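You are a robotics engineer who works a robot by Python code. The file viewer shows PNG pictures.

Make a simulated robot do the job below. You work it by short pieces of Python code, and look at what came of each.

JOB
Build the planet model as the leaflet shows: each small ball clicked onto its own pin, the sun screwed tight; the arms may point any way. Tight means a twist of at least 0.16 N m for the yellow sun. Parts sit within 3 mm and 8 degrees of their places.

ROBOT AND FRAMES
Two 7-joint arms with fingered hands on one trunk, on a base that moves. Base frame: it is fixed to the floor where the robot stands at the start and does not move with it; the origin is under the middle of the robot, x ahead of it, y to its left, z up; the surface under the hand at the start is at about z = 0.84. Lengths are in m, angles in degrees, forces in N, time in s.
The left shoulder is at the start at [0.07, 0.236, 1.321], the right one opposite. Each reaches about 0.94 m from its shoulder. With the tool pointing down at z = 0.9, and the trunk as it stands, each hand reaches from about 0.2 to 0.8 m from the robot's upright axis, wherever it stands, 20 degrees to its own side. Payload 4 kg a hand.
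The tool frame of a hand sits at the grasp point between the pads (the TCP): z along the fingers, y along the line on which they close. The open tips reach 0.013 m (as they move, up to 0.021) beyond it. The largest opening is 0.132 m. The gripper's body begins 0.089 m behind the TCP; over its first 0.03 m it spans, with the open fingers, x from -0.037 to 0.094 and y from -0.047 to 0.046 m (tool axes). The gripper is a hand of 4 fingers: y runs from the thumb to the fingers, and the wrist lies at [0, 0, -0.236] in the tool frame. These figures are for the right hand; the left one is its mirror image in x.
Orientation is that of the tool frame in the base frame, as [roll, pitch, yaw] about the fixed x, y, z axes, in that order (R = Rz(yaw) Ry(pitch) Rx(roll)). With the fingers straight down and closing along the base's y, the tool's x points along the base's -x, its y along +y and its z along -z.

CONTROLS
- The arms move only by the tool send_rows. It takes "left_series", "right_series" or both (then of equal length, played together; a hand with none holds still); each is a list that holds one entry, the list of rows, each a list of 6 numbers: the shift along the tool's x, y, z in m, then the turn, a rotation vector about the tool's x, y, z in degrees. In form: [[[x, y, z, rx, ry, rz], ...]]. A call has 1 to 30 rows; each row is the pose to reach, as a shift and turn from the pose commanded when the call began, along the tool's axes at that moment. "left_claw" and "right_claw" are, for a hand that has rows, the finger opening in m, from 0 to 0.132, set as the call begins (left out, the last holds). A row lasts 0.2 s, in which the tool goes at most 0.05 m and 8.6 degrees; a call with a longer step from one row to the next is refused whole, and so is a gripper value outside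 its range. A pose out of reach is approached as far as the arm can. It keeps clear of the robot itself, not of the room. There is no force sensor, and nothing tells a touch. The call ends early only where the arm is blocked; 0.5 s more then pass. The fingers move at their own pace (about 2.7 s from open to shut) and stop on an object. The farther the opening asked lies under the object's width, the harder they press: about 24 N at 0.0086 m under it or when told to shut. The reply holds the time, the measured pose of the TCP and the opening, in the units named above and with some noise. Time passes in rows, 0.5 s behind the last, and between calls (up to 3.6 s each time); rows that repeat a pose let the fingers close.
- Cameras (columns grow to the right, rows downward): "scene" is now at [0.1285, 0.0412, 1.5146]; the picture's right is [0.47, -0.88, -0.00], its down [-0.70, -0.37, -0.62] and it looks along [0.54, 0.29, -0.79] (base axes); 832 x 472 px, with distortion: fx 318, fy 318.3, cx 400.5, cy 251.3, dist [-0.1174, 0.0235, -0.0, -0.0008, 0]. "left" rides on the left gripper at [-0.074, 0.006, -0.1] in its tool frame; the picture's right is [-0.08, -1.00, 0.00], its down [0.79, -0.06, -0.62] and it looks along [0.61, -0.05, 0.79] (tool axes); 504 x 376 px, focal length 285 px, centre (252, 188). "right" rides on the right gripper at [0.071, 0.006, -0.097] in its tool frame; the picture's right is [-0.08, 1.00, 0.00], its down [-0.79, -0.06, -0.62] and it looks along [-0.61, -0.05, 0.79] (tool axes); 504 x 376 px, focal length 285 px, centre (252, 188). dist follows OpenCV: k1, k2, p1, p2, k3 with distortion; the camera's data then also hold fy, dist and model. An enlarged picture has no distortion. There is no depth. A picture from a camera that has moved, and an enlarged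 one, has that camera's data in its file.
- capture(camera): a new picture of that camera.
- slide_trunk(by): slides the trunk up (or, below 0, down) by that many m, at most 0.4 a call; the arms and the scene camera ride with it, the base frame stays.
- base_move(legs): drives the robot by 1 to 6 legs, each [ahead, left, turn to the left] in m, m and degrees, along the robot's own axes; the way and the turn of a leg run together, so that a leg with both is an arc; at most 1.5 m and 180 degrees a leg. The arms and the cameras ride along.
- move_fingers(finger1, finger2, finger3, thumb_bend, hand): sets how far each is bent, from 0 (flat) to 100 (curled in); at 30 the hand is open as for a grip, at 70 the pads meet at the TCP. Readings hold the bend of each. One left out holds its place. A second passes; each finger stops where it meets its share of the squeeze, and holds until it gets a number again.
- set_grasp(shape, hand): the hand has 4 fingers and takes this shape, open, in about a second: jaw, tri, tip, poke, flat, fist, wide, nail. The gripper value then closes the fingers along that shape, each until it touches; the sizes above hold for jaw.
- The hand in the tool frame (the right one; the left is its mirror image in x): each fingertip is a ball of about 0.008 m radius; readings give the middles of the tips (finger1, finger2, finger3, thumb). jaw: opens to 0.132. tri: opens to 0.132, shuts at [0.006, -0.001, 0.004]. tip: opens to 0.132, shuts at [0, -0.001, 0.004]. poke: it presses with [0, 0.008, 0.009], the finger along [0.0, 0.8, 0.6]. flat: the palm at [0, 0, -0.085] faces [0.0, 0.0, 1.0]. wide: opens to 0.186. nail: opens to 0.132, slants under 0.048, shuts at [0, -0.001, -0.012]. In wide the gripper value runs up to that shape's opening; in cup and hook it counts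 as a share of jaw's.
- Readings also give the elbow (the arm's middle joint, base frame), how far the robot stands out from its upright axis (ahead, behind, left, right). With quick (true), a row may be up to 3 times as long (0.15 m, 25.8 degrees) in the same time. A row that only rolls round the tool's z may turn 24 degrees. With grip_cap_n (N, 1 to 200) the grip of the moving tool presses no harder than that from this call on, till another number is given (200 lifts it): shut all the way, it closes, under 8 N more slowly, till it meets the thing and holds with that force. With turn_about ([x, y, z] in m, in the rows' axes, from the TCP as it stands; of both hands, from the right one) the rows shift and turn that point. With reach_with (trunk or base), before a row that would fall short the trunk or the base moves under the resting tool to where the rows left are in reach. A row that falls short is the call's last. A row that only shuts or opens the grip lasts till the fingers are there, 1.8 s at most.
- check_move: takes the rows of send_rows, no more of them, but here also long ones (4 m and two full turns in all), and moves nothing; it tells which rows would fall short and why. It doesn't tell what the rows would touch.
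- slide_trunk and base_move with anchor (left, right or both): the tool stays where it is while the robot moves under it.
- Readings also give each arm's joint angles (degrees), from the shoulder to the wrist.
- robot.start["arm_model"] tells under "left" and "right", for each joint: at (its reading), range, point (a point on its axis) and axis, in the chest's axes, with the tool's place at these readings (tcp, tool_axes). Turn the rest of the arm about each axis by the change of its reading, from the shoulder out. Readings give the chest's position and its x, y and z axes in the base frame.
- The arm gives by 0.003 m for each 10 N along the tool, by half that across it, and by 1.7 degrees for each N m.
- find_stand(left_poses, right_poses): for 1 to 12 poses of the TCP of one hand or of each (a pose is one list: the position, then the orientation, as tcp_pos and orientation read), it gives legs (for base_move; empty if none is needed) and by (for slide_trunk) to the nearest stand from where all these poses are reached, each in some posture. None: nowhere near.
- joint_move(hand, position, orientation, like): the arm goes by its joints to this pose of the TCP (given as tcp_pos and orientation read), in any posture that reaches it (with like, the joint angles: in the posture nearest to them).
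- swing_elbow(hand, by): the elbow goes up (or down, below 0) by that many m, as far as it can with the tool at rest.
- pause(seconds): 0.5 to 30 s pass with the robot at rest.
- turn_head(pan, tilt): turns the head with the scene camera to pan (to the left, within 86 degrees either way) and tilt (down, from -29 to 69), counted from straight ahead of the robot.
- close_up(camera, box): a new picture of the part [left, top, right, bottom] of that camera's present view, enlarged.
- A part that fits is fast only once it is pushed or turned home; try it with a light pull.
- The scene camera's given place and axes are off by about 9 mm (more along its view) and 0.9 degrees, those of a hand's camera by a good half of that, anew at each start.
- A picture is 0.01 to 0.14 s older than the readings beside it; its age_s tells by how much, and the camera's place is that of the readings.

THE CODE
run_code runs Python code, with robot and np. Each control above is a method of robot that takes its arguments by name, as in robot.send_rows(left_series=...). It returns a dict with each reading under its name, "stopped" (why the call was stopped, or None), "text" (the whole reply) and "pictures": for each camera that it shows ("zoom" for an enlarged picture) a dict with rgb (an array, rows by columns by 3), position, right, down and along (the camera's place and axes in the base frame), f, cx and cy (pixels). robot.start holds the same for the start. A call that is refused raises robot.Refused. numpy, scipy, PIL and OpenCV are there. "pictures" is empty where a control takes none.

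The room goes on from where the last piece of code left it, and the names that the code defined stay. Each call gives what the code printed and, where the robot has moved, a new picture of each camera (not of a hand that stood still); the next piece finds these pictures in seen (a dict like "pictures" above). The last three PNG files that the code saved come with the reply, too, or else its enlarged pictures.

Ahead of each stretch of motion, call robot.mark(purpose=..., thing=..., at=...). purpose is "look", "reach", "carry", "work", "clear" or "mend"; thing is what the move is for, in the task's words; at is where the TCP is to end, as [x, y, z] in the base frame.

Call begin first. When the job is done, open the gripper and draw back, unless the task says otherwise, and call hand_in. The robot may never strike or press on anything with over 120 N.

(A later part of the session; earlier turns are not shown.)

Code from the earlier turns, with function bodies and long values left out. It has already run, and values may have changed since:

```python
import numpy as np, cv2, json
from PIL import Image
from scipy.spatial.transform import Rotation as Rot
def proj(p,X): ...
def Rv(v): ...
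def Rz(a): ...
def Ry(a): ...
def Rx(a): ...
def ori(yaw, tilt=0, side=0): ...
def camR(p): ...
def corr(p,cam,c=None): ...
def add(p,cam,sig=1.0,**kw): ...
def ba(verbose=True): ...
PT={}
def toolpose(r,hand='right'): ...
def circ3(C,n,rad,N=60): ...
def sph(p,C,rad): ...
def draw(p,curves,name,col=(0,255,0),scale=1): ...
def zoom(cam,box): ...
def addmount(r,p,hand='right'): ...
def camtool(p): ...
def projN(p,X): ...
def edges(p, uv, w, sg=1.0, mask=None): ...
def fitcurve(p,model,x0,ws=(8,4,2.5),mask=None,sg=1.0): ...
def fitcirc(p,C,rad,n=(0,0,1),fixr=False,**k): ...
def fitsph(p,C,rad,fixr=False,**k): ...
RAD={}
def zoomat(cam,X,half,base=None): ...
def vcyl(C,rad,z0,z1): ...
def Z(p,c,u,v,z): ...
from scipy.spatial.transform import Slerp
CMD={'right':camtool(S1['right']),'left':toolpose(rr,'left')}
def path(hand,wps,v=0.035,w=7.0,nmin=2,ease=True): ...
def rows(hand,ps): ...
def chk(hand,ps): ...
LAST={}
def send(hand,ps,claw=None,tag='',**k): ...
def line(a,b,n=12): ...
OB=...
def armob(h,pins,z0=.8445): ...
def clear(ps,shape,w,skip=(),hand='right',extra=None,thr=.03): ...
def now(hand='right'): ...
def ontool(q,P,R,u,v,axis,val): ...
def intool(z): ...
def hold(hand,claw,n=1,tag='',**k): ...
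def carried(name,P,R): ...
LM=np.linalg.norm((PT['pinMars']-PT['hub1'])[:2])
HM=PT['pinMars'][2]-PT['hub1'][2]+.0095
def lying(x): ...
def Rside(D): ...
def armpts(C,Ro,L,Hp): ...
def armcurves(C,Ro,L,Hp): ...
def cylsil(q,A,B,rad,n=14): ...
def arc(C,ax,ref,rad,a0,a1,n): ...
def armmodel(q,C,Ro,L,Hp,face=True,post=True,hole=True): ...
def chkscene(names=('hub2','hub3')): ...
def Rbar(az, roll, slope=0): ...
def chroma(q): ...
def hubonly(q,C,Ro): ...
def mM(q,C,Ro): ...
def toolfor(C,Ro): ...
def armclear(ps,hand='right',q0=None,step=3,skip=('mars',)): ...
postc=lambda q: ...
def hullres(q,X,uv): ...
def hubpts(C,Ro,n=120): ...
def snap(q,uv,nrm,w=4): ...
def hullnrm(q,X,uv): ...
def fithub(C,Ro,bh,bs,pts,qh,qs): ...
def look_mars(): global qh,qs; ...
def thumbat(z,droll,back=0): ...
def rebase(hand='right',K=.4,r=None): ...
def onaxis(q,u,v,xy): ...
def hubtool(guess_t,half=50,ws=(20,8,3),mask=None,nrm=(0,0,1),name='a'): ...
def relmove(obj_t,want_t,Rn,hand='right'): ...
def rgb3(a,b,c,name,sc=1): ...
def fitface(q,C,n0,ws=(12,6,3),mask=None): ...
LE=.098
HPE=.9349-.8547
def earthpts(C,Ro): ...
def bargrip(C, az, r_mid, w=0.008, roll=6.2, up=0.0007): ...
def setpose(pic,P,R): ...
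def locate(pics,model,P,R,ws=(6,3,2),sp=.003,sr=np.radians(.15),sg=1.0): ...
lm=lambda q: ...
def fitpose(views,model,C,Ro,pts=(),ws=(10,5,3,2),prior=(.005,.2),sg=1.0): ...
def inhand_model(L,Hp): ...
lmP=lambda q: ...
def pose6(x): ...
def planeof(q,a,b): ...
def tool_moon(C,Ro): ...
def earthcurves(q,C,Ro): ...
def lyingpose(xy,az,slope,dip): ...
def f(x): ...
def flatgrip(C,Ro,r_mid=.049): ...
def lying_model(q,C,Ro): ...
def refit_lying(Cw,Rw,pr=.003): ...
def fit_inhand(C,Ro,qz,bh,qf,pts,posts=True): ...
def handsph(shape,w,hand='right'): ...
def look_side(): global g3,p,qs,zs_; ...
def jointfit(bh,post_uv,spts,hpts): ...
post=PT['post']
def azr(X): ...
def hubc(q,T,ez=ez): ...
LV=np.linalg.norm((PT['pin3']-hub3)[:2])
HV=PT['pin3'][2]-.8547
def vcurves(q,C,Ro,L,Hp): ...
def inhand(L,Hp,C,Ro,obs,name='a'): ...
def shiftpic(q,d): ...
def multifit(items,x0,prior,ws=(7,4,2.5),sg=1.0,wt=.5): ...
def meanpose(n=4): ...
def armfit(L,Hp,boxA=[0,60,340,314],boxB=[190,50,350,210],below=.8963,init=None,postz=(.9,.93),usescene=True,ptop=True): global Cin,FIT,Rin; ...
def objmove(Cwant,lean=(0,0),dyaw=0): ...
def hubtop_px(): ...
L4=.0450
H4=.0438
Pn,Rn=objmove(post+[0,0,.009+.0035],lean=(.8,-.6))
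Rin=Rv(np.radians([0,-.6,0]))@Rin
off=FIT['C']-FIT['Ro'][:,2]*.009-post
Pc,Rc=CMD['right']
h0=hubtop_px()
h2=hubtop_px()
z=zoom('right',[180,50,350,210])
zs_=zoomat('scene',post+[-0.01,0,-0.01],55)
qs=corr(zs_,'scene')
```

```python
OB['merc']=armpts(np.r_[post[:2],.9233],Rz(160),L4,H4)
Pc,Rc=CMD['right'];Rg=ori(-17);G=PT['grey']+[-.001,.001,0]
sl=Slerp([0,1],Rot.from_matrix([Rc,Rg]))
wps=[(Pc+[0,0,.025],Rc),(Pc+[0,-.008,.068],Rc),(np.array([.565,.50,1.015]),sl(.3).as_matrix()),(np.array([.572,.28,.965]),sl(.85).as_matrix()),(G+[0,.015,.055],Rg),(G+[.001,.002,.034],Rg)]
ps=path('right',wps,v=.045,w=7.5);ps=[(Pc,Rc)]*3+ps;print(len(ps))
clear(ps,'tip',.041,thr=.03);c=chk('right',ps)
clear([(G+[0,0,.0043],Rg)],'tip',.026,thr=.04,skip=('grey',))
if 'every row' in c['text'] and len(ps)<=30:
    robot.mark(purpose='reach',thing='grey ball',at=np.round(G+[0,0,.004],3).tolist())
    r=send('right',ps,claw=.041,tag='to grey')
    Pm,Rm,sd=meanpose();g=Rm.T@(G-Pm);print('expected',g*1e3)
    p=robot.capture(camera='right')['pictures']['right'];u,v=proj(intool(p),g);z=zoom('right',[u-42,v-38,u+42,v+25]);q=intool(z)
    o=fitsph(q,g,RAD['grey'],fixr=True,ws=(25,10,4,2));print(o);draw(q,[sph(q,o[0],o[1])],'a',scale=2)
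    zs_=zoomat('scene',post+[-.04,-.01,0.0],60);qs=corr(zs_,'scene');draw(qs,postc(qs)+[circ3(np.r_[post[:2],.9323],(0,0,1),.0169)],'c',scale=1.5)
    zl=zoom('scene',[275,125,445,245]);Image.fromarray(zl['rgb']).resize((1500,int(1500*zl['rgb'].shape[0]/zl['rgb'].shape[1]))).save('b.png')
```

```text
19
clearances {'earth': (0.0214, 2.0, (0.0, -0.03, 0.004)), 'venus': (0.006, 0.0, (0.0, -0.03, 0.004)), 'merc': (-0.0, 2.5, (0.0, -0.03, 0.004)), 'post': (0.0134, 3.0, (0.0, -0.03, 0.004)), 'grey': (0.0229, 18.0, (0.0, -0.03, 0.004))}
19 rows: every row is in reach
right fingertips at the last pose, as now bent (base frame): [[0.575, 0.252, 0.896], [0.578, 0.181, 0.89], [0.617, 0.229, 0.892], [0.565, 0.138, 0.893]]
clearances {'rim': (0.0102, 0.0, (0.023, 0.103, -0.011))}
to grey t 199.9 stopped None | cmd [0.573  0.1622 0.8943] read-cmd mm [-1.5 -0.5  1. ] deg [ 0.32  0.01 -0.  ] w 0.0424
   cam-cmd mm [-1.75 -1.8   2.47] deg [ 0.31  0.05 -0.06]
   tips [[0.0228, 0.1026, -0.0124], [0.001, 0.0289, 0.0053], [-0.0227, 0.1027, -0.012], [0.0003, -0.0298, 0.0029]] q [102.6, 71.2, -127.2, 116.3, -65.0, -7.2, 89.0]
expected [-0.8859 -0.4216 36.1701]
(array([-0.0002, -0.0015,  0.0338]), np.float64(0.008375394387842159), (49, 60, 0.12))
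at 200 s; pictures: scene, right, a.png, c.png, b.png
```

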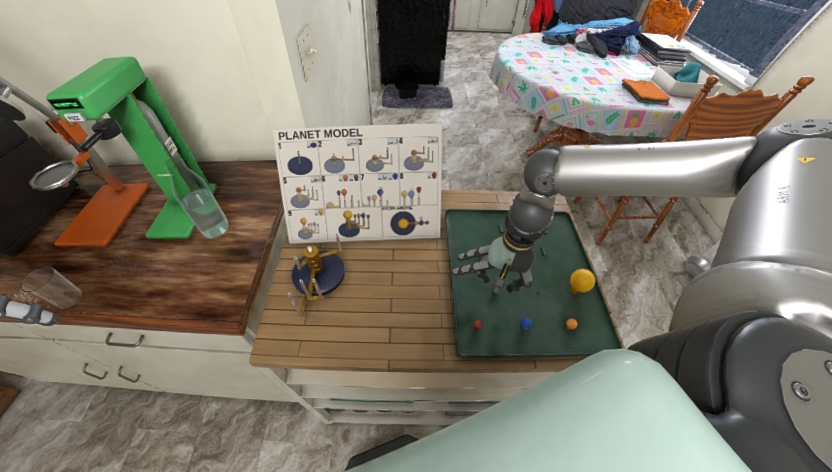

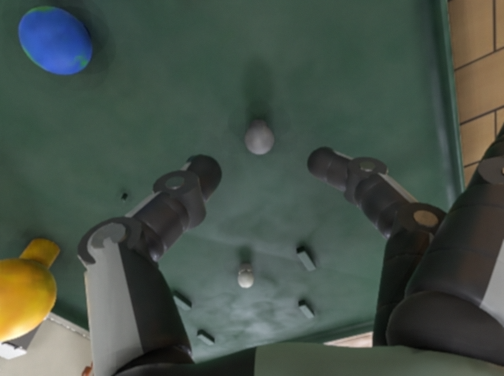

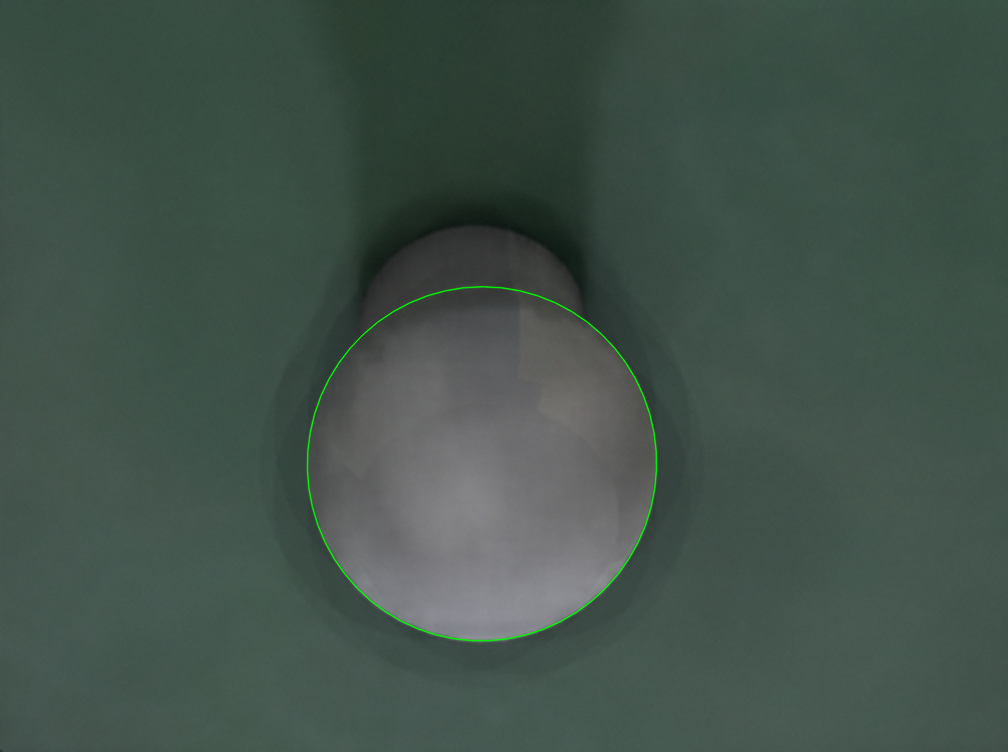

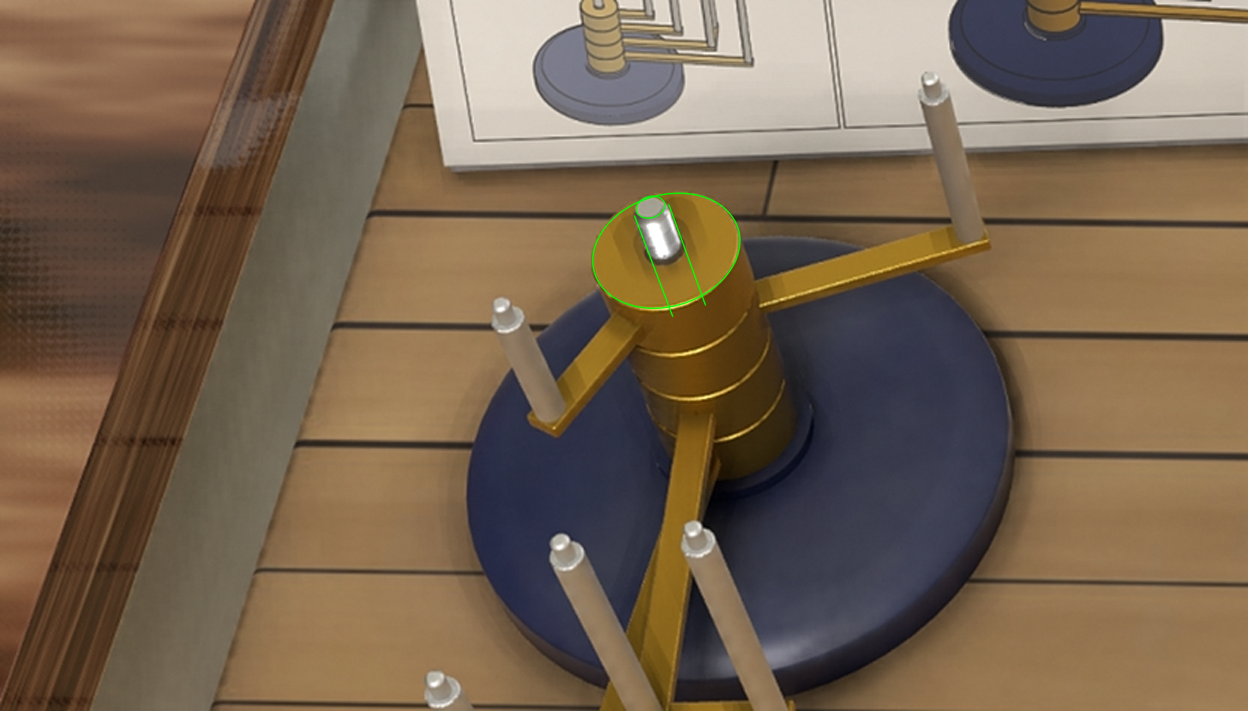

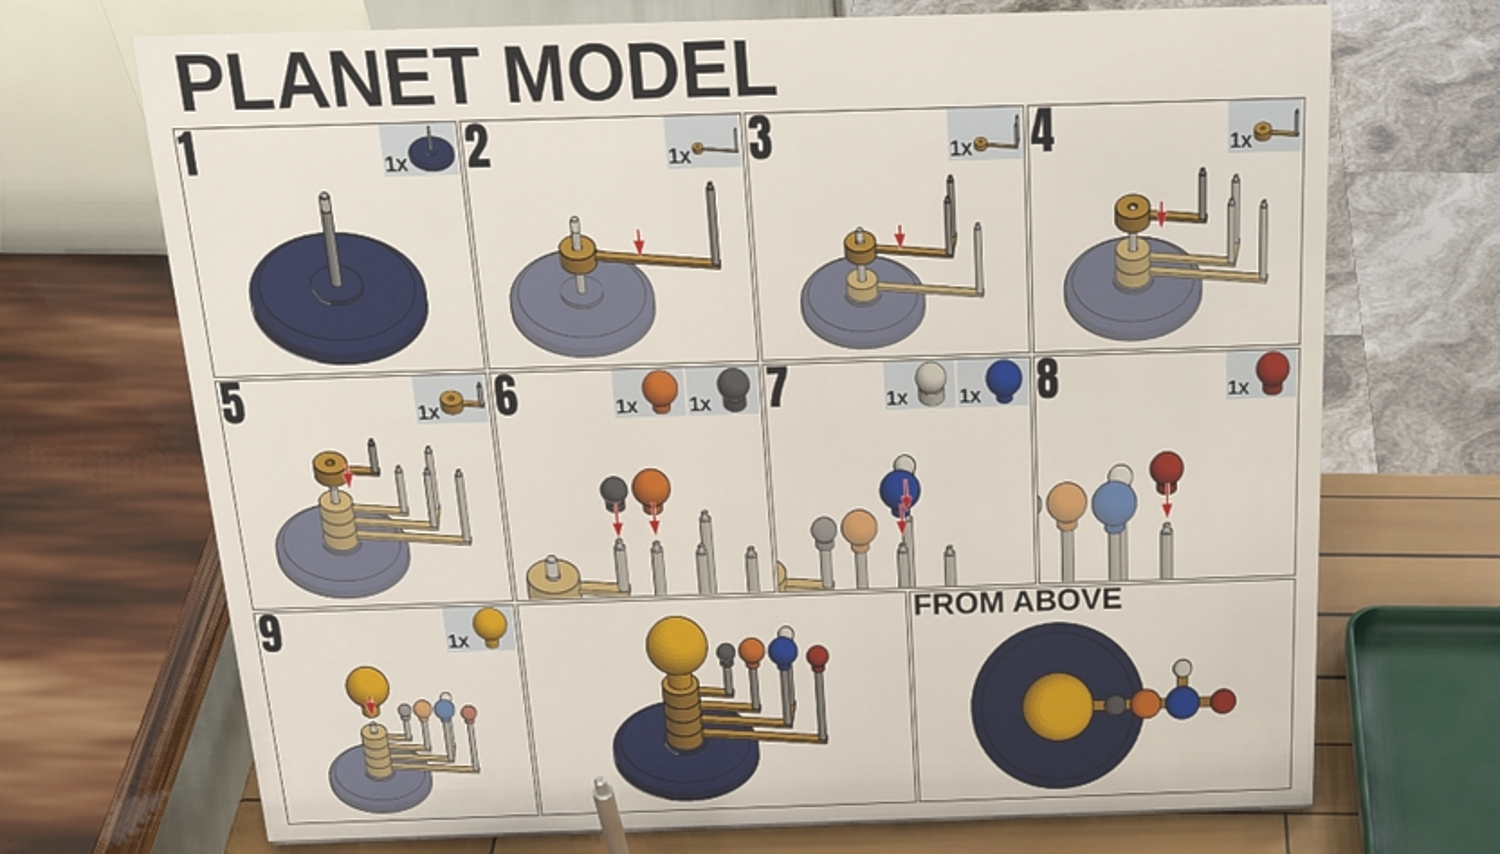

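```python
def ballt(g,rad,half=42,name='a',ws=(25,10,4,2),mask=None,zfix=None):
    p=robot.capture(camera='right')['pictures']['right'];u,v=proj(intool(p),g);z=zoom('right',[u-half,v-half*.85,u+half,v+half*.65]);q=intool(z)
    o=fitsph(q,g,rad,fixr=True,ws=ws,mask=mask);C=o[0]
    if zfix is not None:
        cp=np.array(q['position']);C2=cp+(C-cp)*(zfix-cp[2])/(C-cp)[2];print('at z prior',np.round(C2*1e3,2))
    print('ball in tool',np.round(C*1e3,2),o[2]);draw(q,[sph(q,C,rad)],name,scale=2);return C,z
bt=np.array([-.0011,-.0016,.0355]);Pc,Rc=CMD['right']
Pg=relmove(bt,[0,-.0008,.0045],Rc)
r=send('right',path('right',[(Pg+[0,0,.012],Rc),(Pg,Rc)],v=.008),claw=.0245,tag='down grey')
print(meanpose()[0]);bt,z=ballt(np.array([0,-.0008,.0045]),.00845,zfix=.0045)
```

```text
down grey t 201.6 stopped None | cmd [0.5738 0.1611 0.8633] read-cmd mm [-1.2 -0.2  1.5] deg [ 0.32  0.01 -0.  ] w 0.0233
   cam-cmd mm [-1.47 -1.8   0.61] deg [ 0.29 -0.06 -0.03]
   tips [[0.023, 0.1014, -0.0127], [-0.0001, 0.0202, 0.0053], [-0.0227, 0.1022, -0.0118], [-0.0003, -0.0214, 0.0044]] q [94.8, 70.4, -123.5, 113.4, -62.1, -9.5, 86.9]
[0.5724 0.1596 0.8641]
at z prior [-0.09 -1.47  4.5 ]
ball in tool [ 0.03 -1.47  4.33] (51, 60, 0.22)
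at 202 s; pictures: scene, right, a.png
```

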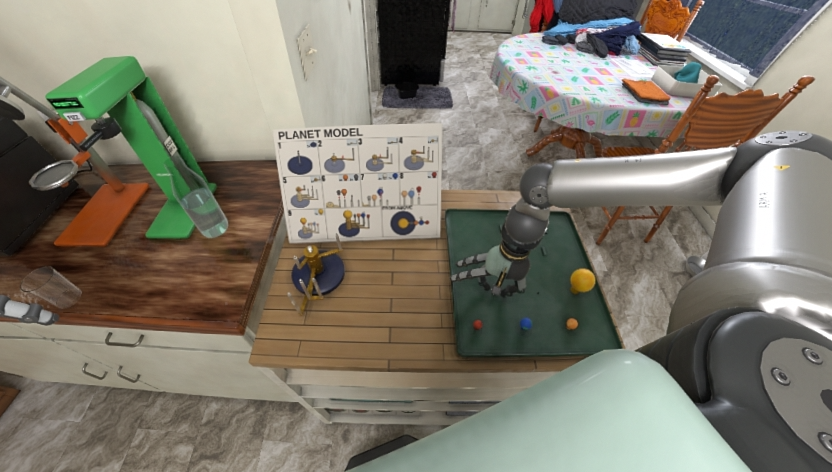

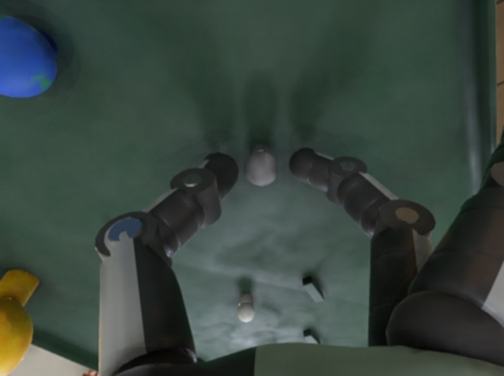

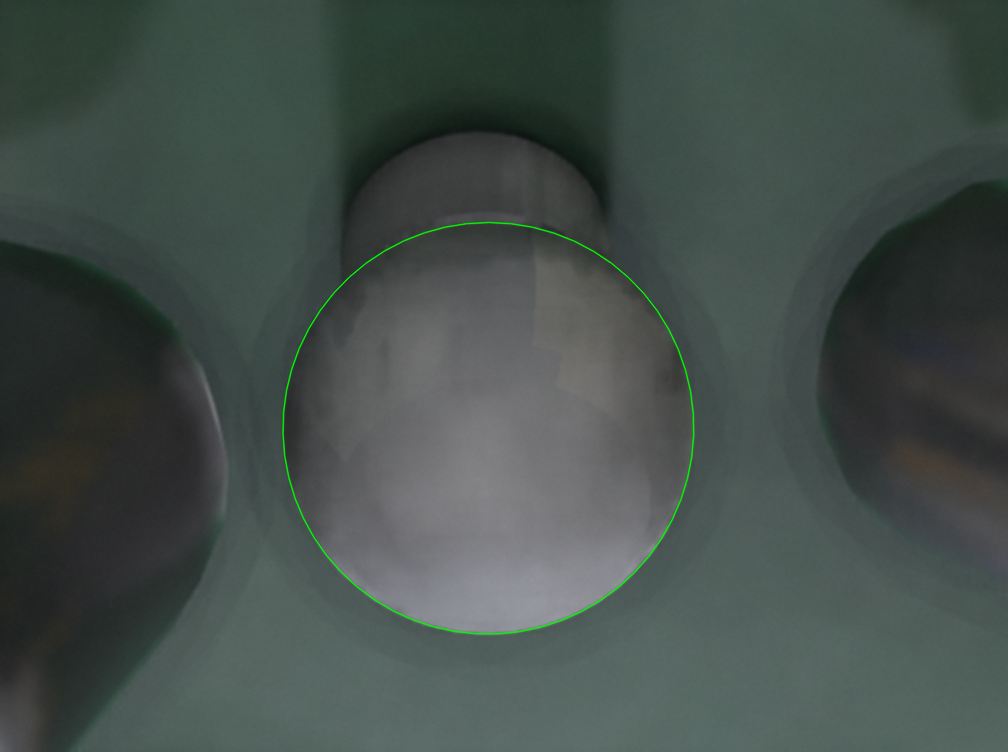

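```python
q=intool(z);Pm,Rm,sd=meanpose();dn=Rm.T@[0,0,-1.]
def sleevearc(q,B,ax,hs,rs,a0=-80,a1=80,n=40):
    d=np.array(q['position'])-B;d-=ax*(d@ax);d/=np.linalg.norm(d);s=np.cross(ax,d);t=np.radians(np.linspace(a0,a1,n))
    return B+ax*hs+rs*(np.cos(t)[:,None]*d+np.sin(t)[:,None]*s)
x,i=fitcurve(q,lambda x:sleevearc(q,bt,dn,x[0],x[1]),[.0143,.006],ws=(14,6,3));print('sleeve',x*1e3,i)
SLV={'grey':tuple(x)}
Pc,Rc=CMD['right'];Pg=Pc+Rc@np.array([0,-.0008,0])
r=send('right',[(Pg,Rc)]*3,claw=.0092,tag='pinch grey')
z0=zoom('right',[215,125,305,193])
robot.mark(purpose='carry',thing='grey ball onto the shortest arm\'s pin',at=[0.532,0.622,0.985])
r=send('right',[(Pg+[0,0,.003],Rc),(Pg+[0,0,.008],Rc),(Pg+[0,0,.014],Rc)],tag='lift grey')
z1=zoom('right',[215,125,305,193]);rgb3(z0,z1,z1,'a',2)
Image.fromarray(z1['rgb']).resize((1008,752)).save('b.png')
zs_=zoomat('scene',G+[0,0,.01],25);Image.fromarray(zs_['rgb']).save('c.png')
```

```text
sleeve [14.0235  5.9422] (33, 40, 0.14)
pinch grey t 203.1 stopped None | cmd [0.5736 0.1603 0.8633] read-cmd mm [-0.9  0.2  1.6] deg [ 0.32  0.01 -0.  ] w 0.0124
   cam-cmd mm [-1.06 -1.41  0.82] deg [ 0.35 -0.09 -0.  ]
   tips [[0.0227, 0.0877, -0.0007], [-0.0002, 0.0138, 0.0055], [-0.0229, 0.0892, -0.002], [-0.0005, -0.0145, 0.0036]] q [94.9, 70.6, -123.4, 113.5, -62.2, -9.6, 86.8]
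lift grey t 204.0 stopped None | cmd [0.5736 0.1603 0.8773] read-cmd mm [-2.4 -1.2  1.5] deg [ 0.41 -0.02 -0.1 ] w 0.0119
   cam-cmd mm [-3.64 -0.04  2.61] deg [ 0.35  0.01 -0.02]
   tips [[0.0233, 0.0789, 0.0035], [0.0005, 0.0144, 0.0054], [-0.0229, 0.0789, 0.0032], [-0.0005, -0.0145, 0.0036]] q [96.5, 71.7, -122.4, 115.0, -64.7, -8.9, 87.5]
at 204 s; pictures: scene, right, a.png, b.png, c.png
```

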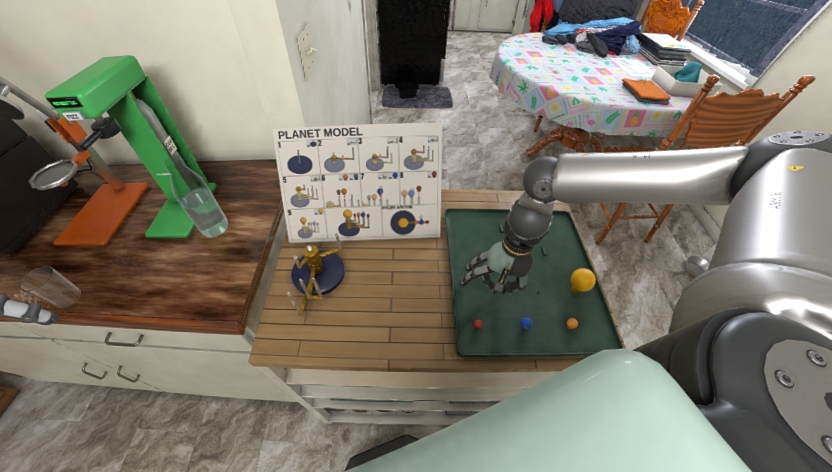

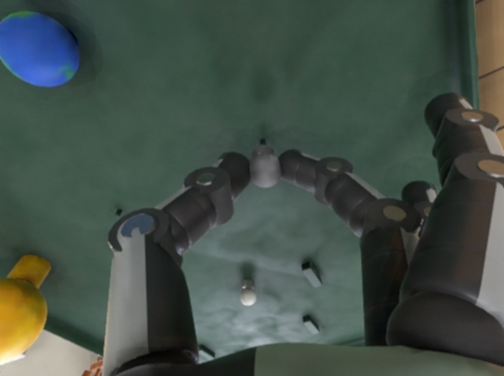

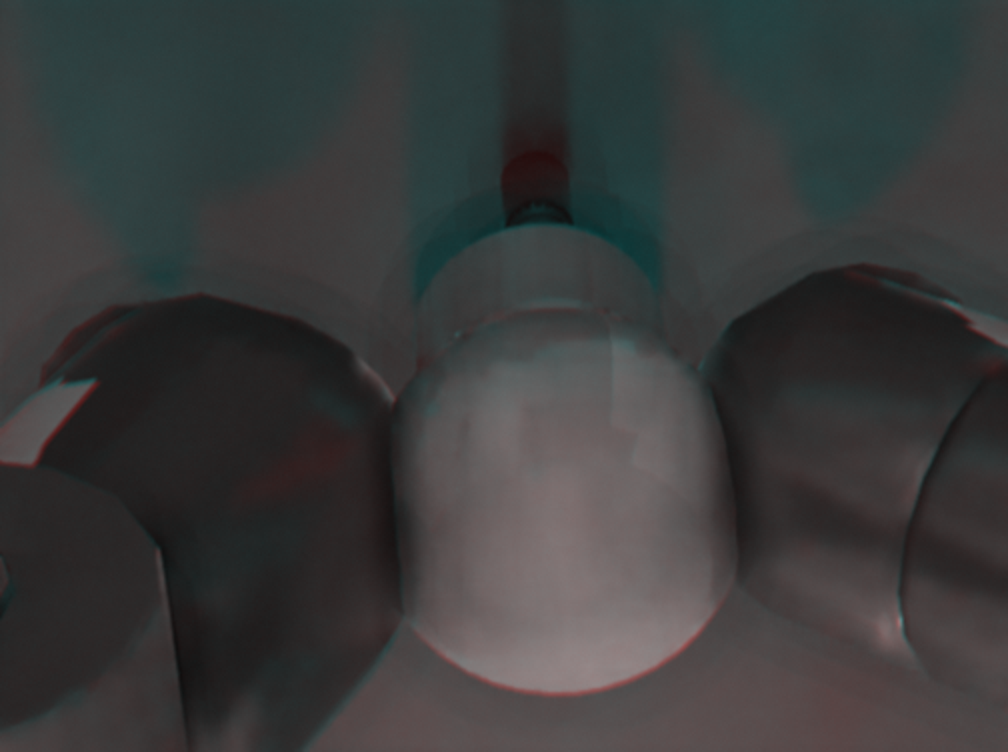

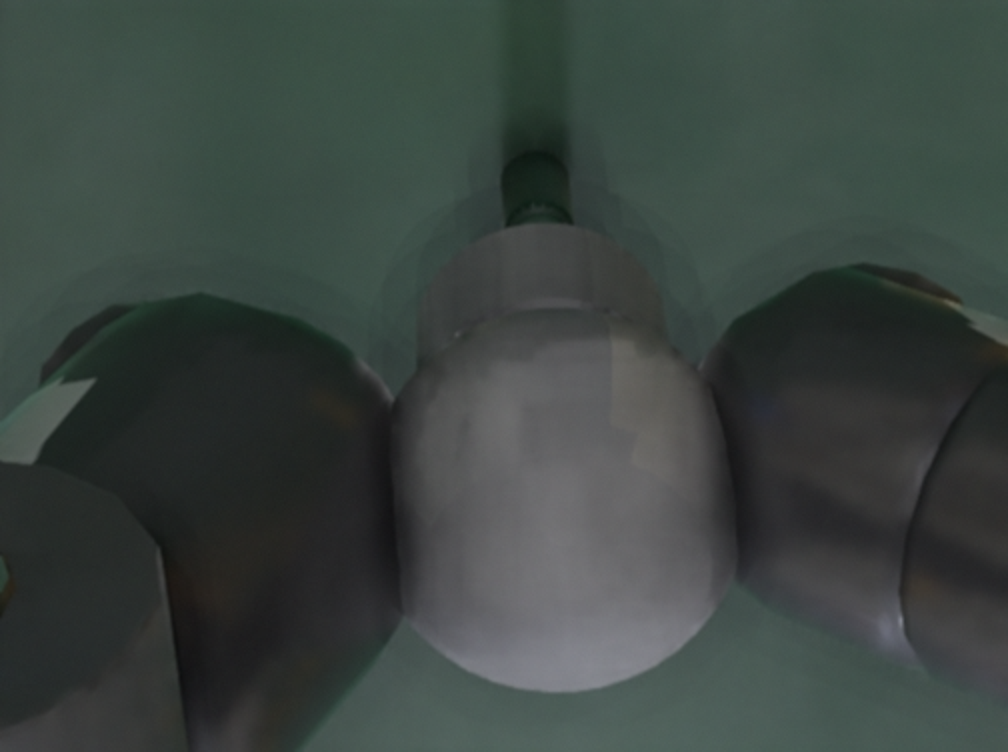

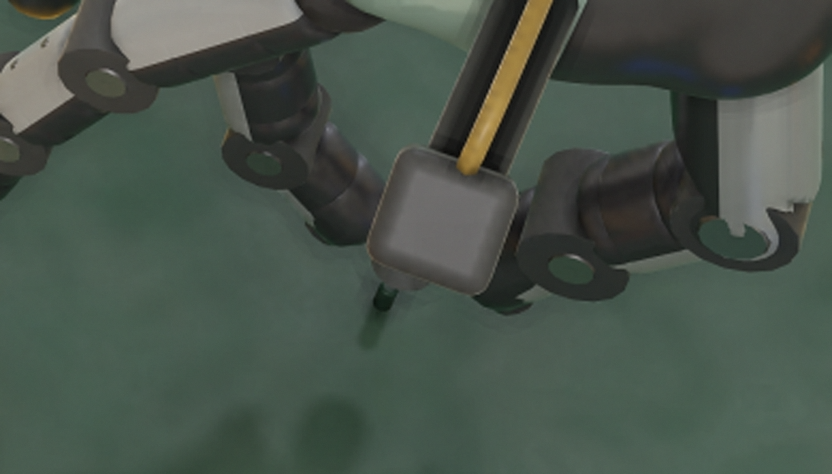

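```python
def farArc(q,B,rad,a=48,n=30):
    c=np.array(sph(q,B,rad));d=np.array(q['position'])-B;n_=d/np.linalg.norm(d);dw=np.array(q['down']);dw=dw-n_*(dw@n_);dw/=np.linalg.norm(dw);s=np.cross(n_,dw)
    D=np.linalg.norm(d);t=np.radians(np.linspace(-a,a,n))
    return B+n_*rad*rad/D+rad*np.sqrt(1-rad*rad/D/D)*(np.cos(t)[:,None]*dw+np.sin(t)[:,None]*s)
def ballhand(z,B0,ax0,rad,slv,name='a',a=44,sd=.0004):
    q=intool(z);ray_=B0-np.array(q['position']);ray_/=np.linalg.norm(ray_)
    def ob(x): ax=ax0+np.r_[x[3:5],0];return B0+x[:3],ax/np.linalg.norm(ax)
    cf=lambda x,q_:[farArc(q,ob(x)[0],rad,a),sleevearc(q,*ob(x),*slv,a0=-75,a1=75)]
    x=multifit([(lambda x:q,cf,None)],np.zeros(5),lambda x:np.r_[(x[:3]@ray_)/sd,x[:3]/.003,x[3:]/.2],ws=(14,6,3))
    B,ax=ob(x);print('ball',np.round(B*1e3,2),'axis tilt deg',np.round(np.degrees(ax[:2]),2),'mouth',np.round((B+ax*slv[0])*1e3,2));draw(q,cf(x,q),name,scale=2);return B,ax
Bin,Ain=ballhand(z1,bt+[0,.0008,0],dn,.00845,SLV['grey'])
ARM={'merc':(.9233,L4,H4,0,160.),'venus':(.9053,LV,HV,0,299.2),'earth':(.8873,LE,HPE,0,189.4),'moon':(.8873,LE,HPE+.004,.028,189.4),'mars':(.8693,LM,HM,0,181.1)}
def pinpose(nm,th,sag,roll=0):
    zc,L,Hp,off,_=ARM[nm];Ro=Rz(th)@Ry(sag)@Rx(roll);C=np.r_[post[:2],zc+.017*abs(np.sin(np.radians(sag)))*.5]
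    return C+Ro@np.array([L,off,Hp]),Ro[:,2]
def pincurves(q,T,ez,Ln=.03,tip=True):
    cs=cylsil(q,T-ez*Ln,T-ez*.007,.0035,20)+[sleevearc(q,T,-ez,.0055,.0035,-100,100,16)]
    if tip: cs+=[sleevearc(q,T,-ez,.0006,.0019,90,270,10)]
    return cs
PIN={}
zs_=zoomat('scene',post+[-.05,-.02,0.0],62);qs=corr(zs_,'scene');cs=[]
for nm in ARM:
    th=ARM[nm][4];Ln=.03 if nm=='merc' else .045
    pf=lambda x:pinpose(nm,th+np.degrees(x[0]),1.3+np.degrees(x[1]),np.degrees(x[2]))
    zq=corr(zoomat('scene',pf([0,0,0])[0]-[0,0,.015],30),'scene')
    x=multifit([(lambda x:zq,lambda x,q:pincurves(q,*pf(x),Ln),None)],np.zeros(3),lambda x:np.r_[x[0]/.1,x[1]/.02,x[2]/.01],ws=(14,6,3))
    T,ez=pf(x);PIN[nm]=(T,ez);print(nm,'dir',round(th+np.degrees(x[0]),1),'sag',round(1.3+np.degrees(x[1]),2),'roll',np.degrees(x[2]).round(2),T,azr(T));cs+=pincurves(qs,T,ez,Ln)
draw(qs,cs,'c',scale=1.6)
```

```text
n 67 in1px 65 med 0.21 sd [0.25 0.08 0.31 9.04 8.21]
ball [-0.82  0.26  3.72] axis tilt deg [ 1.06 -0.73] mouth [-0.56  0.08 17.74]
n 62 in1px 56 med 0.23 sd [5.53 2.07 7.29]
merc dir 160.0 sag 1.45 roll -0.34 [0.5314 0.6219 0.9662] (np.float64(160.3), np.float64(46.1))
n 61 in1px 54 med 0.22 sd [9.27 1.5  9.92]
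venus dir 297.1 sag -0.44 roll 0.0 [0.6058 0.5458 0.9677] (np.float64(297.1), np.float64(68.0))
n 66 in1px 59 med 0.14 sd [2.27 1.07 3.67]
earth dir 189.4 sag 1.77 roll -0.03 [0.4758 0.5898 0.9647] (np.float64(189.5), np.float64(100.4))
n 63 in1px 58 med 0.26 sd [2.2  1.43 3.44]
moon dir 189.5 sag 1.76 roll -0.04 [0.4803 0.5622 0.9687] (np.float64(205.0), np.float64(104.4))
n 64 in1px 57 med 0.25 sd [2.85 0.79 4.57]
mars dir 180.5 sag 2.13 roll -0.52 [0.4416 0.6044 0.964 ] (np.float64(180.9), np.float64(133.2))
at 204 s; pictures: a.png, c.png
```

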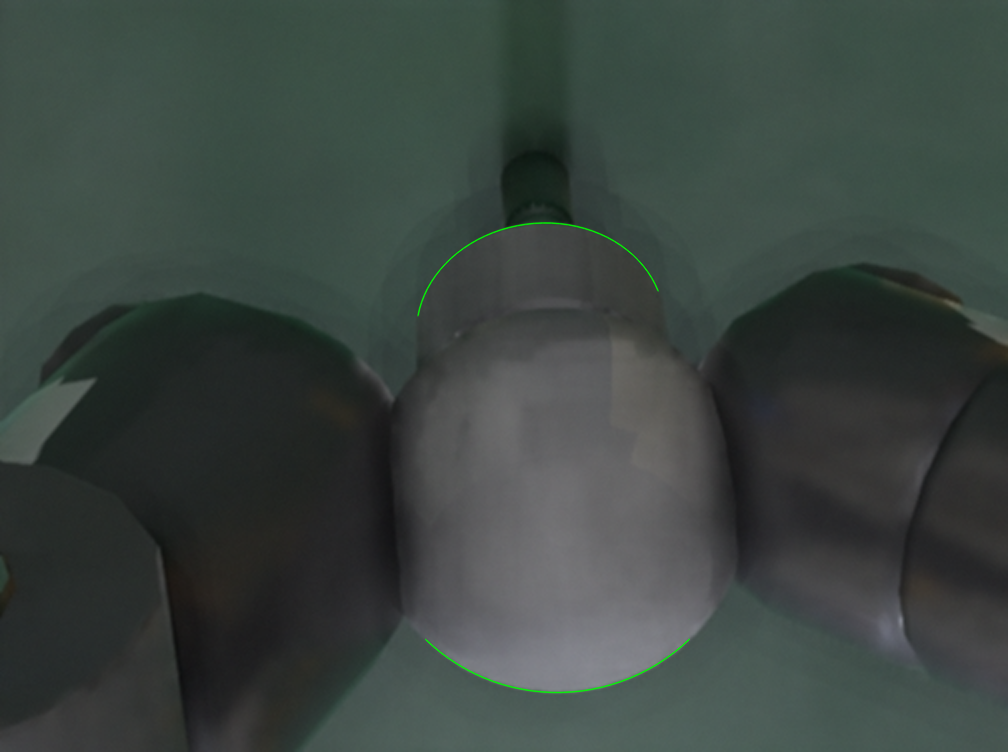

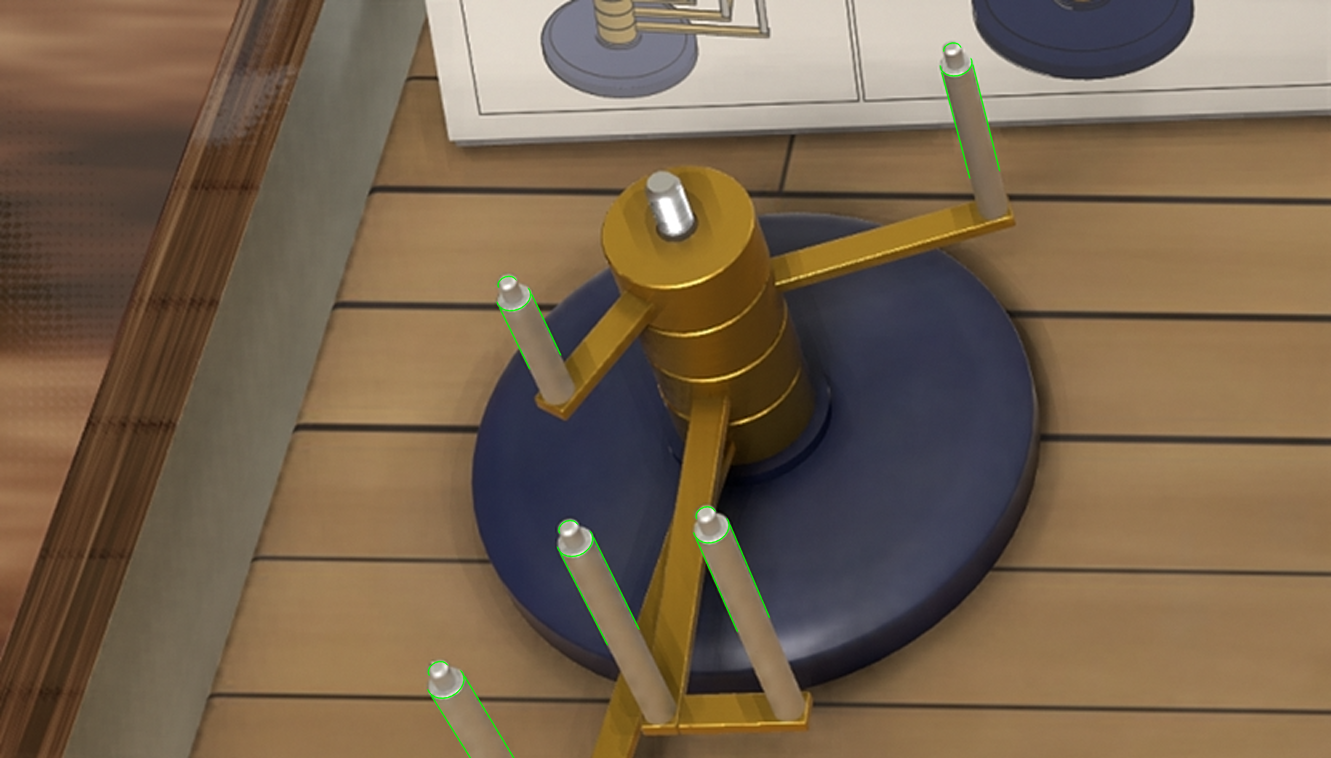

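```python
def balltool(nm,yaw,gap,slv):
    T,ez=PIN[nm];R=ori(yaw);a=R@Ain;R=Rv(np.cross(a,-ez))@R
    return T+ez*gap-R@(Bin+Ain*slv[0]),R
def ballex(rad,slv): return np.array([np.r_[Bin,rad],np.r_[Bin+Ain*(slv[0]-slv[1]),slv[1]]])
def carryball(nm,yaw,rad,slv,mid,bias=(.001,.0015,-.0015),gap=.011,v=.042,pre=(0,-.03,.012)):
    Pc,Rc=CMD['right'];Ph,Rh=balltool(nm,yaw,gap,slv);Ph=Ph+bias;sl=Slerp([0,1],Rot.from_matrix([Rc,Rh]))
    n=len(mid);wps=[(np.array(m),sl(f).as_matrix()) for m,f in zip(mid,np.linspace(.15,.75,n))]+[(Ph+pre,sl(.97).as_matrix()),(Ph,Rh)]
    ps=path('right',wps,v=v,w=7.5);clear(ps,'tip',2*rad-.004,extra=ballex(rad,slv),thr=.03,skip=HELD);c=chk('right',ps);return ps if 'every row' in c['text'] else None
OB['venus']=armpts(np.r_[post[:2],.9053],Rz(297.1),LV,HV)
HELD=('grey',)
ps=carryball('merc',-15,.00845,SLV['grey'],[(.567,.24,.93),(.545,.45,1.005)])
def lookball(nm,rad,slv,half=45):
    Pm,Rm,sd=meanpose();T,ez=PIN[nm];B=Pm+Rm@Bin;ax=Rm@Ain
    z=zoom('right',[262-half,150-half*.75,262+half,150+half*.75]);q=setpose(z,Pm,Rm);draw(q,pincurves(q,T,ez)+[sph(q,B,rad),sleevearc(q,B,ax,*slv)],'b',scale=2)
    zs=zoomat('scene',T+[0,0,.008],30);qs=corr(zs,'scene');draw(qs,pincurves(qs,T,ez)+[sph(qs,B,rad),sleevearc(qs,B,ax,*slv)],'c',scale=1.5)
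if ps:
    r=send('right',ps,tag='hover grey');lookball('merc',.00845,SLV['grey'])
```

```text
clearances {'merc': (0.0079, 14.0, (-0.001, 0.0, 0.012))}
15 rows: every row is in reach
right fingertips at the last pose, as now bent (base frame): [[0.528, 0.703, 0.993], [0.534, 0.635, 0.991], [0.573, 0.692, 0.996], [0.526, 0.607, 0.993]]
hover grey t 207.6 stopped None | cmd [0.5307 0.6234 0.9933] read-cmd mm [-0.5  0.3  4. ] deg [ 0.29  0.06 -0.28] w 0.0121
   cam-cmd mm [-3.39 -0.64  2.77] deg [ 0.29  0.1  -0.22]
   tips [[0.0231, 0.077, 0.0042], [0.0005, 0.0144, 0.0054], [-0.0229, 0.0785, 0.0027], [-0.0005, -0.0145, 0.0036]] q [102.5, -3.2, -114.5, 67.1, -71.1, 18.3, 116.1]
at 208 s; pictures: scene, right, b.png, c.png
```

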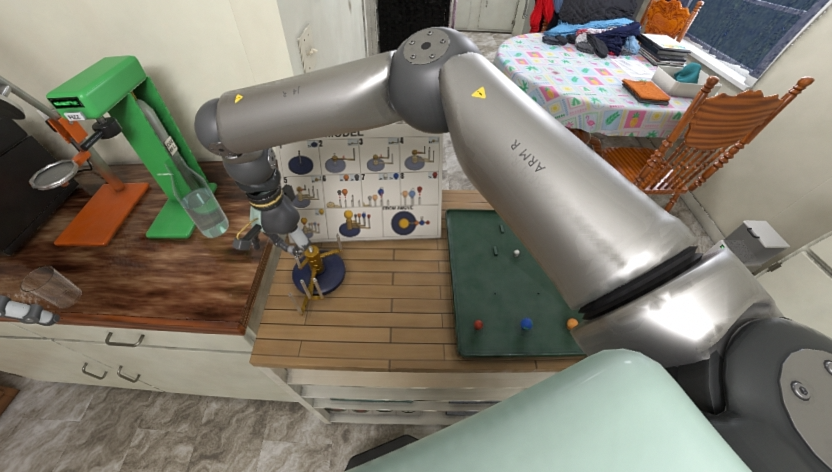

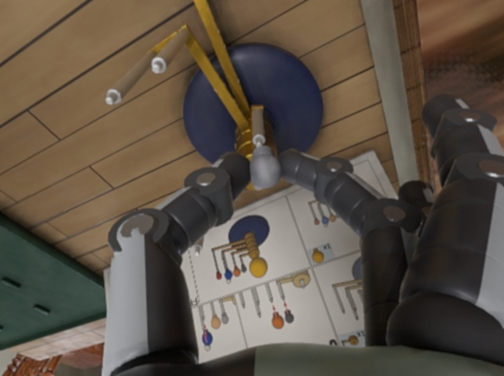

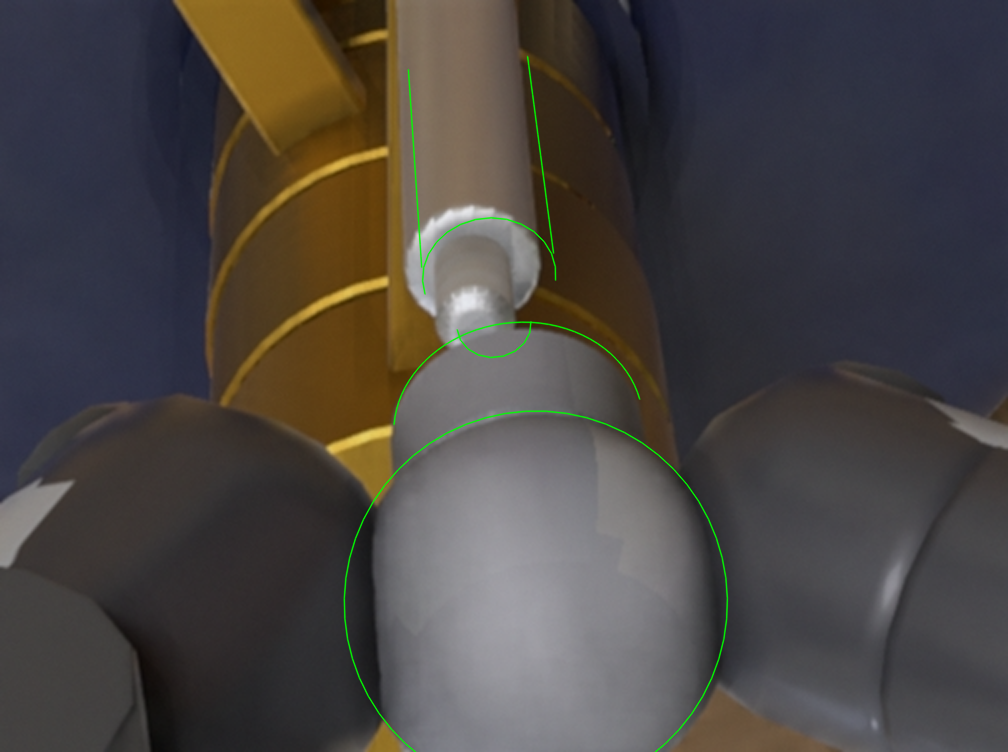

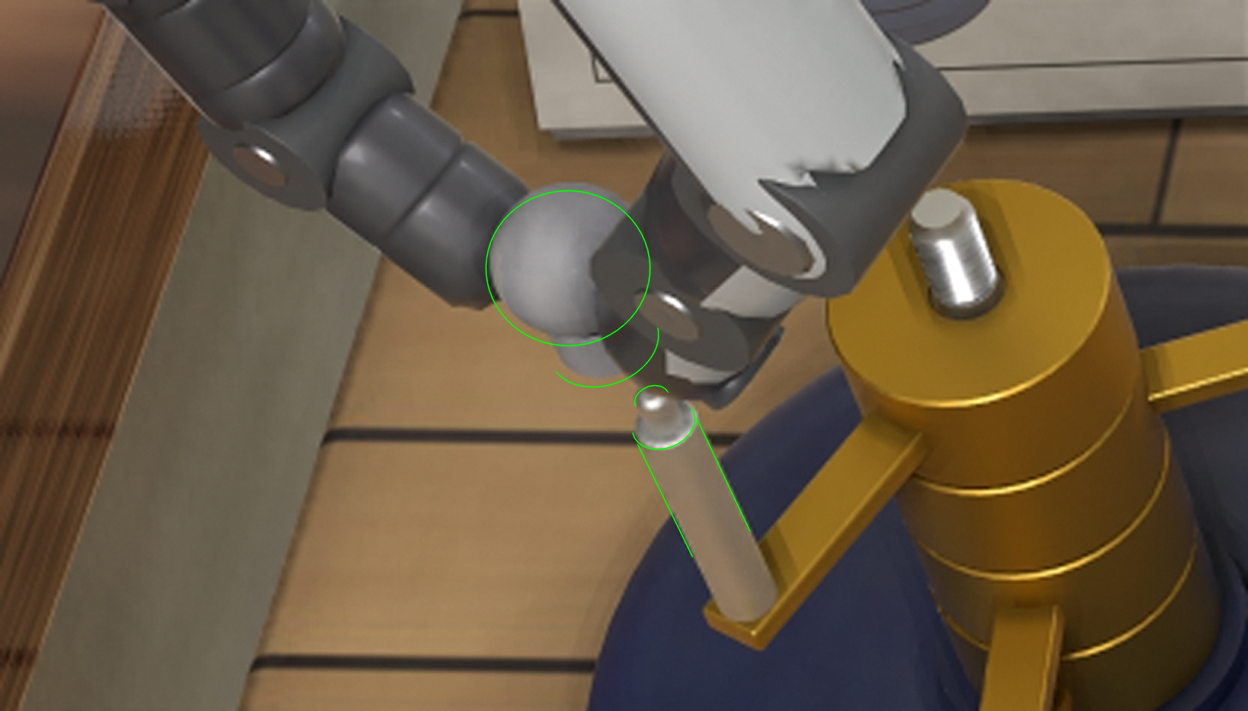

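```python
def occl(q,P,R,w,B,extra=()):
    S=handsph('tip',w,'right');Cs=S[:,:3]@R.T+P;cp=np.array(q['position']);m=np.zeros(q['rgb'].shape[:2],np.uint8);dB=np.linalg.norm(B-cp)
    for c,s in list(zip(Cs,S[:,3]))+list(extra):
        d=np.linalg.norm(c-cp)
        if d<dB+.001 and d>s+.03 and (c-cp)@np.array(q['along'])>.04:
            uv=projN(q,np.array(sph(q,c,s+.0008)));cv2.fillPoly(m,[np.round(np.clip(uv,-3000,3000)).astype(np.int32)],1)
    return m
def mk(m): return lambda E:m[np.clip(E[:,1].astype(int),0,m.shape[0]-1),np.clip(E[:,0].astype(int),0,m.shape[1]-1)]==0
def ballfit(nm,rad,slv,half=52,tip=False,ws=(22,10,5,2.5),vc=162,Ln=.028,zsd=.001,scene=True,sa=42):
    global Bin,Ain,FIT
    Pc,Rc=CMD['right'];Pm,Rm,sd=meanpose();T0,ez=PIN[nm];w=LAST['r']['right_gripper_width']
    zh=zoom('right',[262-half,vc-half*.75-8,262+half,vc+half*.75-8]);qs=corr(zoomat('scene',T0+[0,0,.008],30),'scene')
    def ob(x):
        P=Pm+x[:3];a=Ain+np.r_[x[6:8],0];return P,P+Rm@(Bin+x[3:6]),Rm@a/np.linalg.norm(a),T0+x[8:11]
    P,B,ax,T=ob(np.zeros(14));qh=setpose(zh,P,Rm)
    held=[(B,rad-.0003),(B+ax*(slv[0]-.002),slv[1])]
    mh=occl(qh,P,Rm,w,B+Rm[:,2]*.003);ms=occl(qs,P,Rm,w,B)
    mh2=occl(qh,P,Rm,w,T,held);ms2=occl(qs,P,Rm,w,T,held)
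    ph=lambda x:setpose(zh,ob(x)[0],Rm);psn=lambda x:shiftpic(qs,x[11:14])
    items=[(ph,lambda x,q:[farArc(q,ob(x)[1],rad,sa),sleevearc(q,ob(x)[1],ob(x)[2],*slv,a0=-70,a1=70)],None),
           (ph,lambda x,q:pincurves(q,ob(x)[3],ez,Ln,False),mk(mh2))]
    if scene: items+=[(psn,lambda x,q:[sph(q,ob(x)[1],rad),sleevearc(q,ob(x)[1],ob(x)[2],*slv,a0=-80,a1=80,n=20)],mk(ms)),(psn,lambda x,q:pincurves(q,ob(x)[3],ez,Ln,False),mk(ms2))]
    x=multifit(items,np.zeros(14),lambda x:np.r_[x[:2]/.002,x[2]/zsd,x[3:6]/.0005,x[6:8]/.05,x[8:10]/.001,x[10]/.0005,x[11:14]/.0004],ws=ws)
    P,B,ax,T=ob(x);Bin,Ain=Rm.T@(B-P),Rm.T@ax;M=B+ax*slv[0];FIT=dict(P=P,R=Rm,B=B,ax=ax,T=T,ez=ez,M=M,Pm=Pm)
    d=M-T;g=d@ez;lat=d-g*ez;FIT.update(gap=g,lat=lat)
    print('meas-cmd',np.round((Pm-Pc)*1e3,2),'tool-meas',np.round(x[:3]*1e3,2),'Bin',np.round(Bin*1e3,2),'pin d',np.round(x[8:11]*1e3,2))
    print('GAP',round(g*1e3,2),'LAT',np.round(lat[:2]*1e3,2),'axis err deg',np.round(np.degrees((-ax-ez)[:2]),2))
    for i,nm_ in((0,'b'),(2,'c')):
        if i<len(items):
            q=items[i][0](x);draw(q,items[i][1](x,q)+items[i+1][1](x,q),nm_,scale=2 if i==0 else 1.5)
ballfit('merc',.00845,SLV['grey'])
```

```text
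n 217 in1px 194 med 0.26 sd [0.52 0.45 0.52 0.25 0.1  0.32 8.68 9.55 0.48 0.44 0.43 0.37 0.37 0.38]
meas-cmd [-2.82 -0.45  3.01] tool-meas [ 1.24  0.15 -0.69] Bin [-1.02  0.42  3.45] pin d [-0.1  -0.25  0.16]
GAP 11.94 LAT [-0.32  1.34] axis err deg [0.33 0.92]
at 208 s; pictures: b.png, c.png
```

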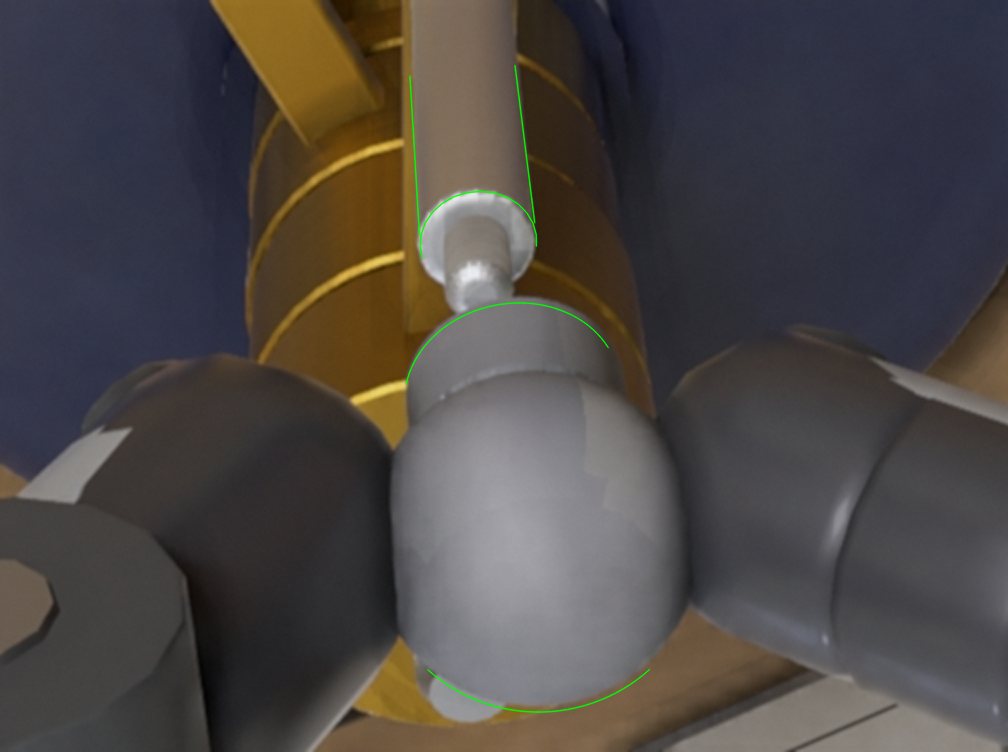

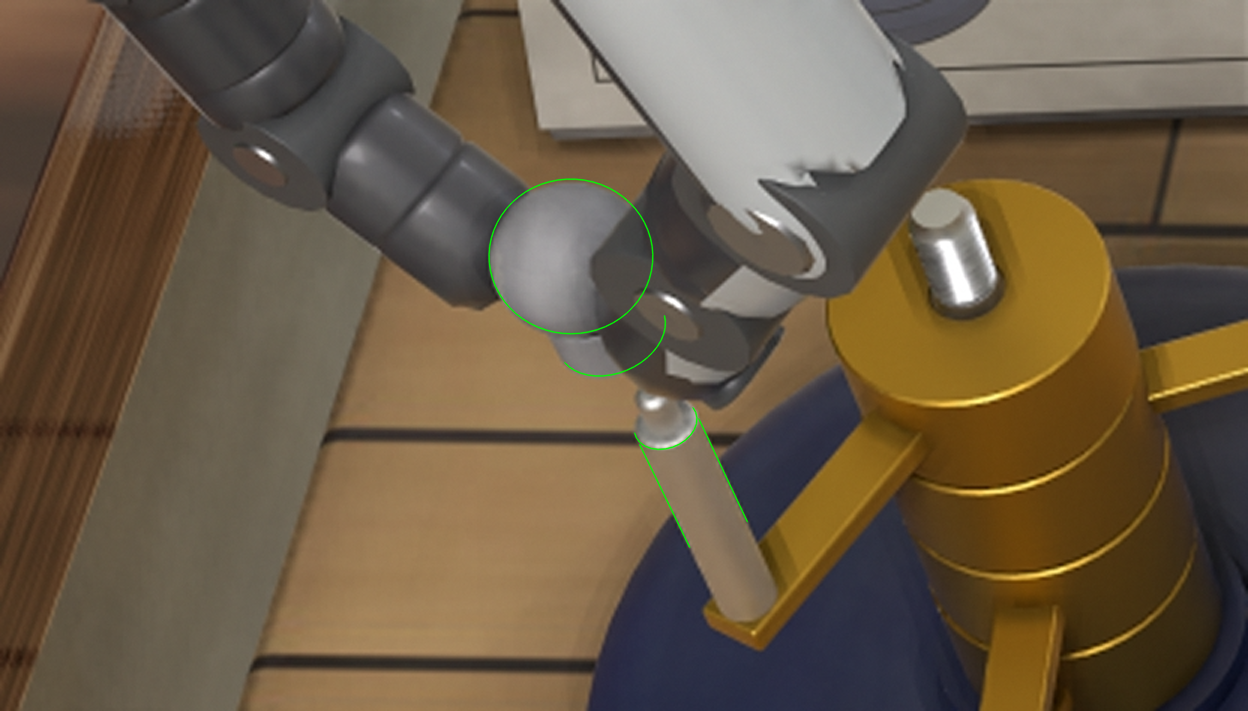

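```python
im=Image.open('b.png');a=im.crop((380,170,660,420)).resize((840,750));b=im.crop((400,600,680,750)).resize((840,450))
o=Image.new('RGB',(1680,750));o.paste(a,(0,0));o.paste(b,(840,0));o.save('a.png')
```

```text
at 208 s; pictures: a.png
```

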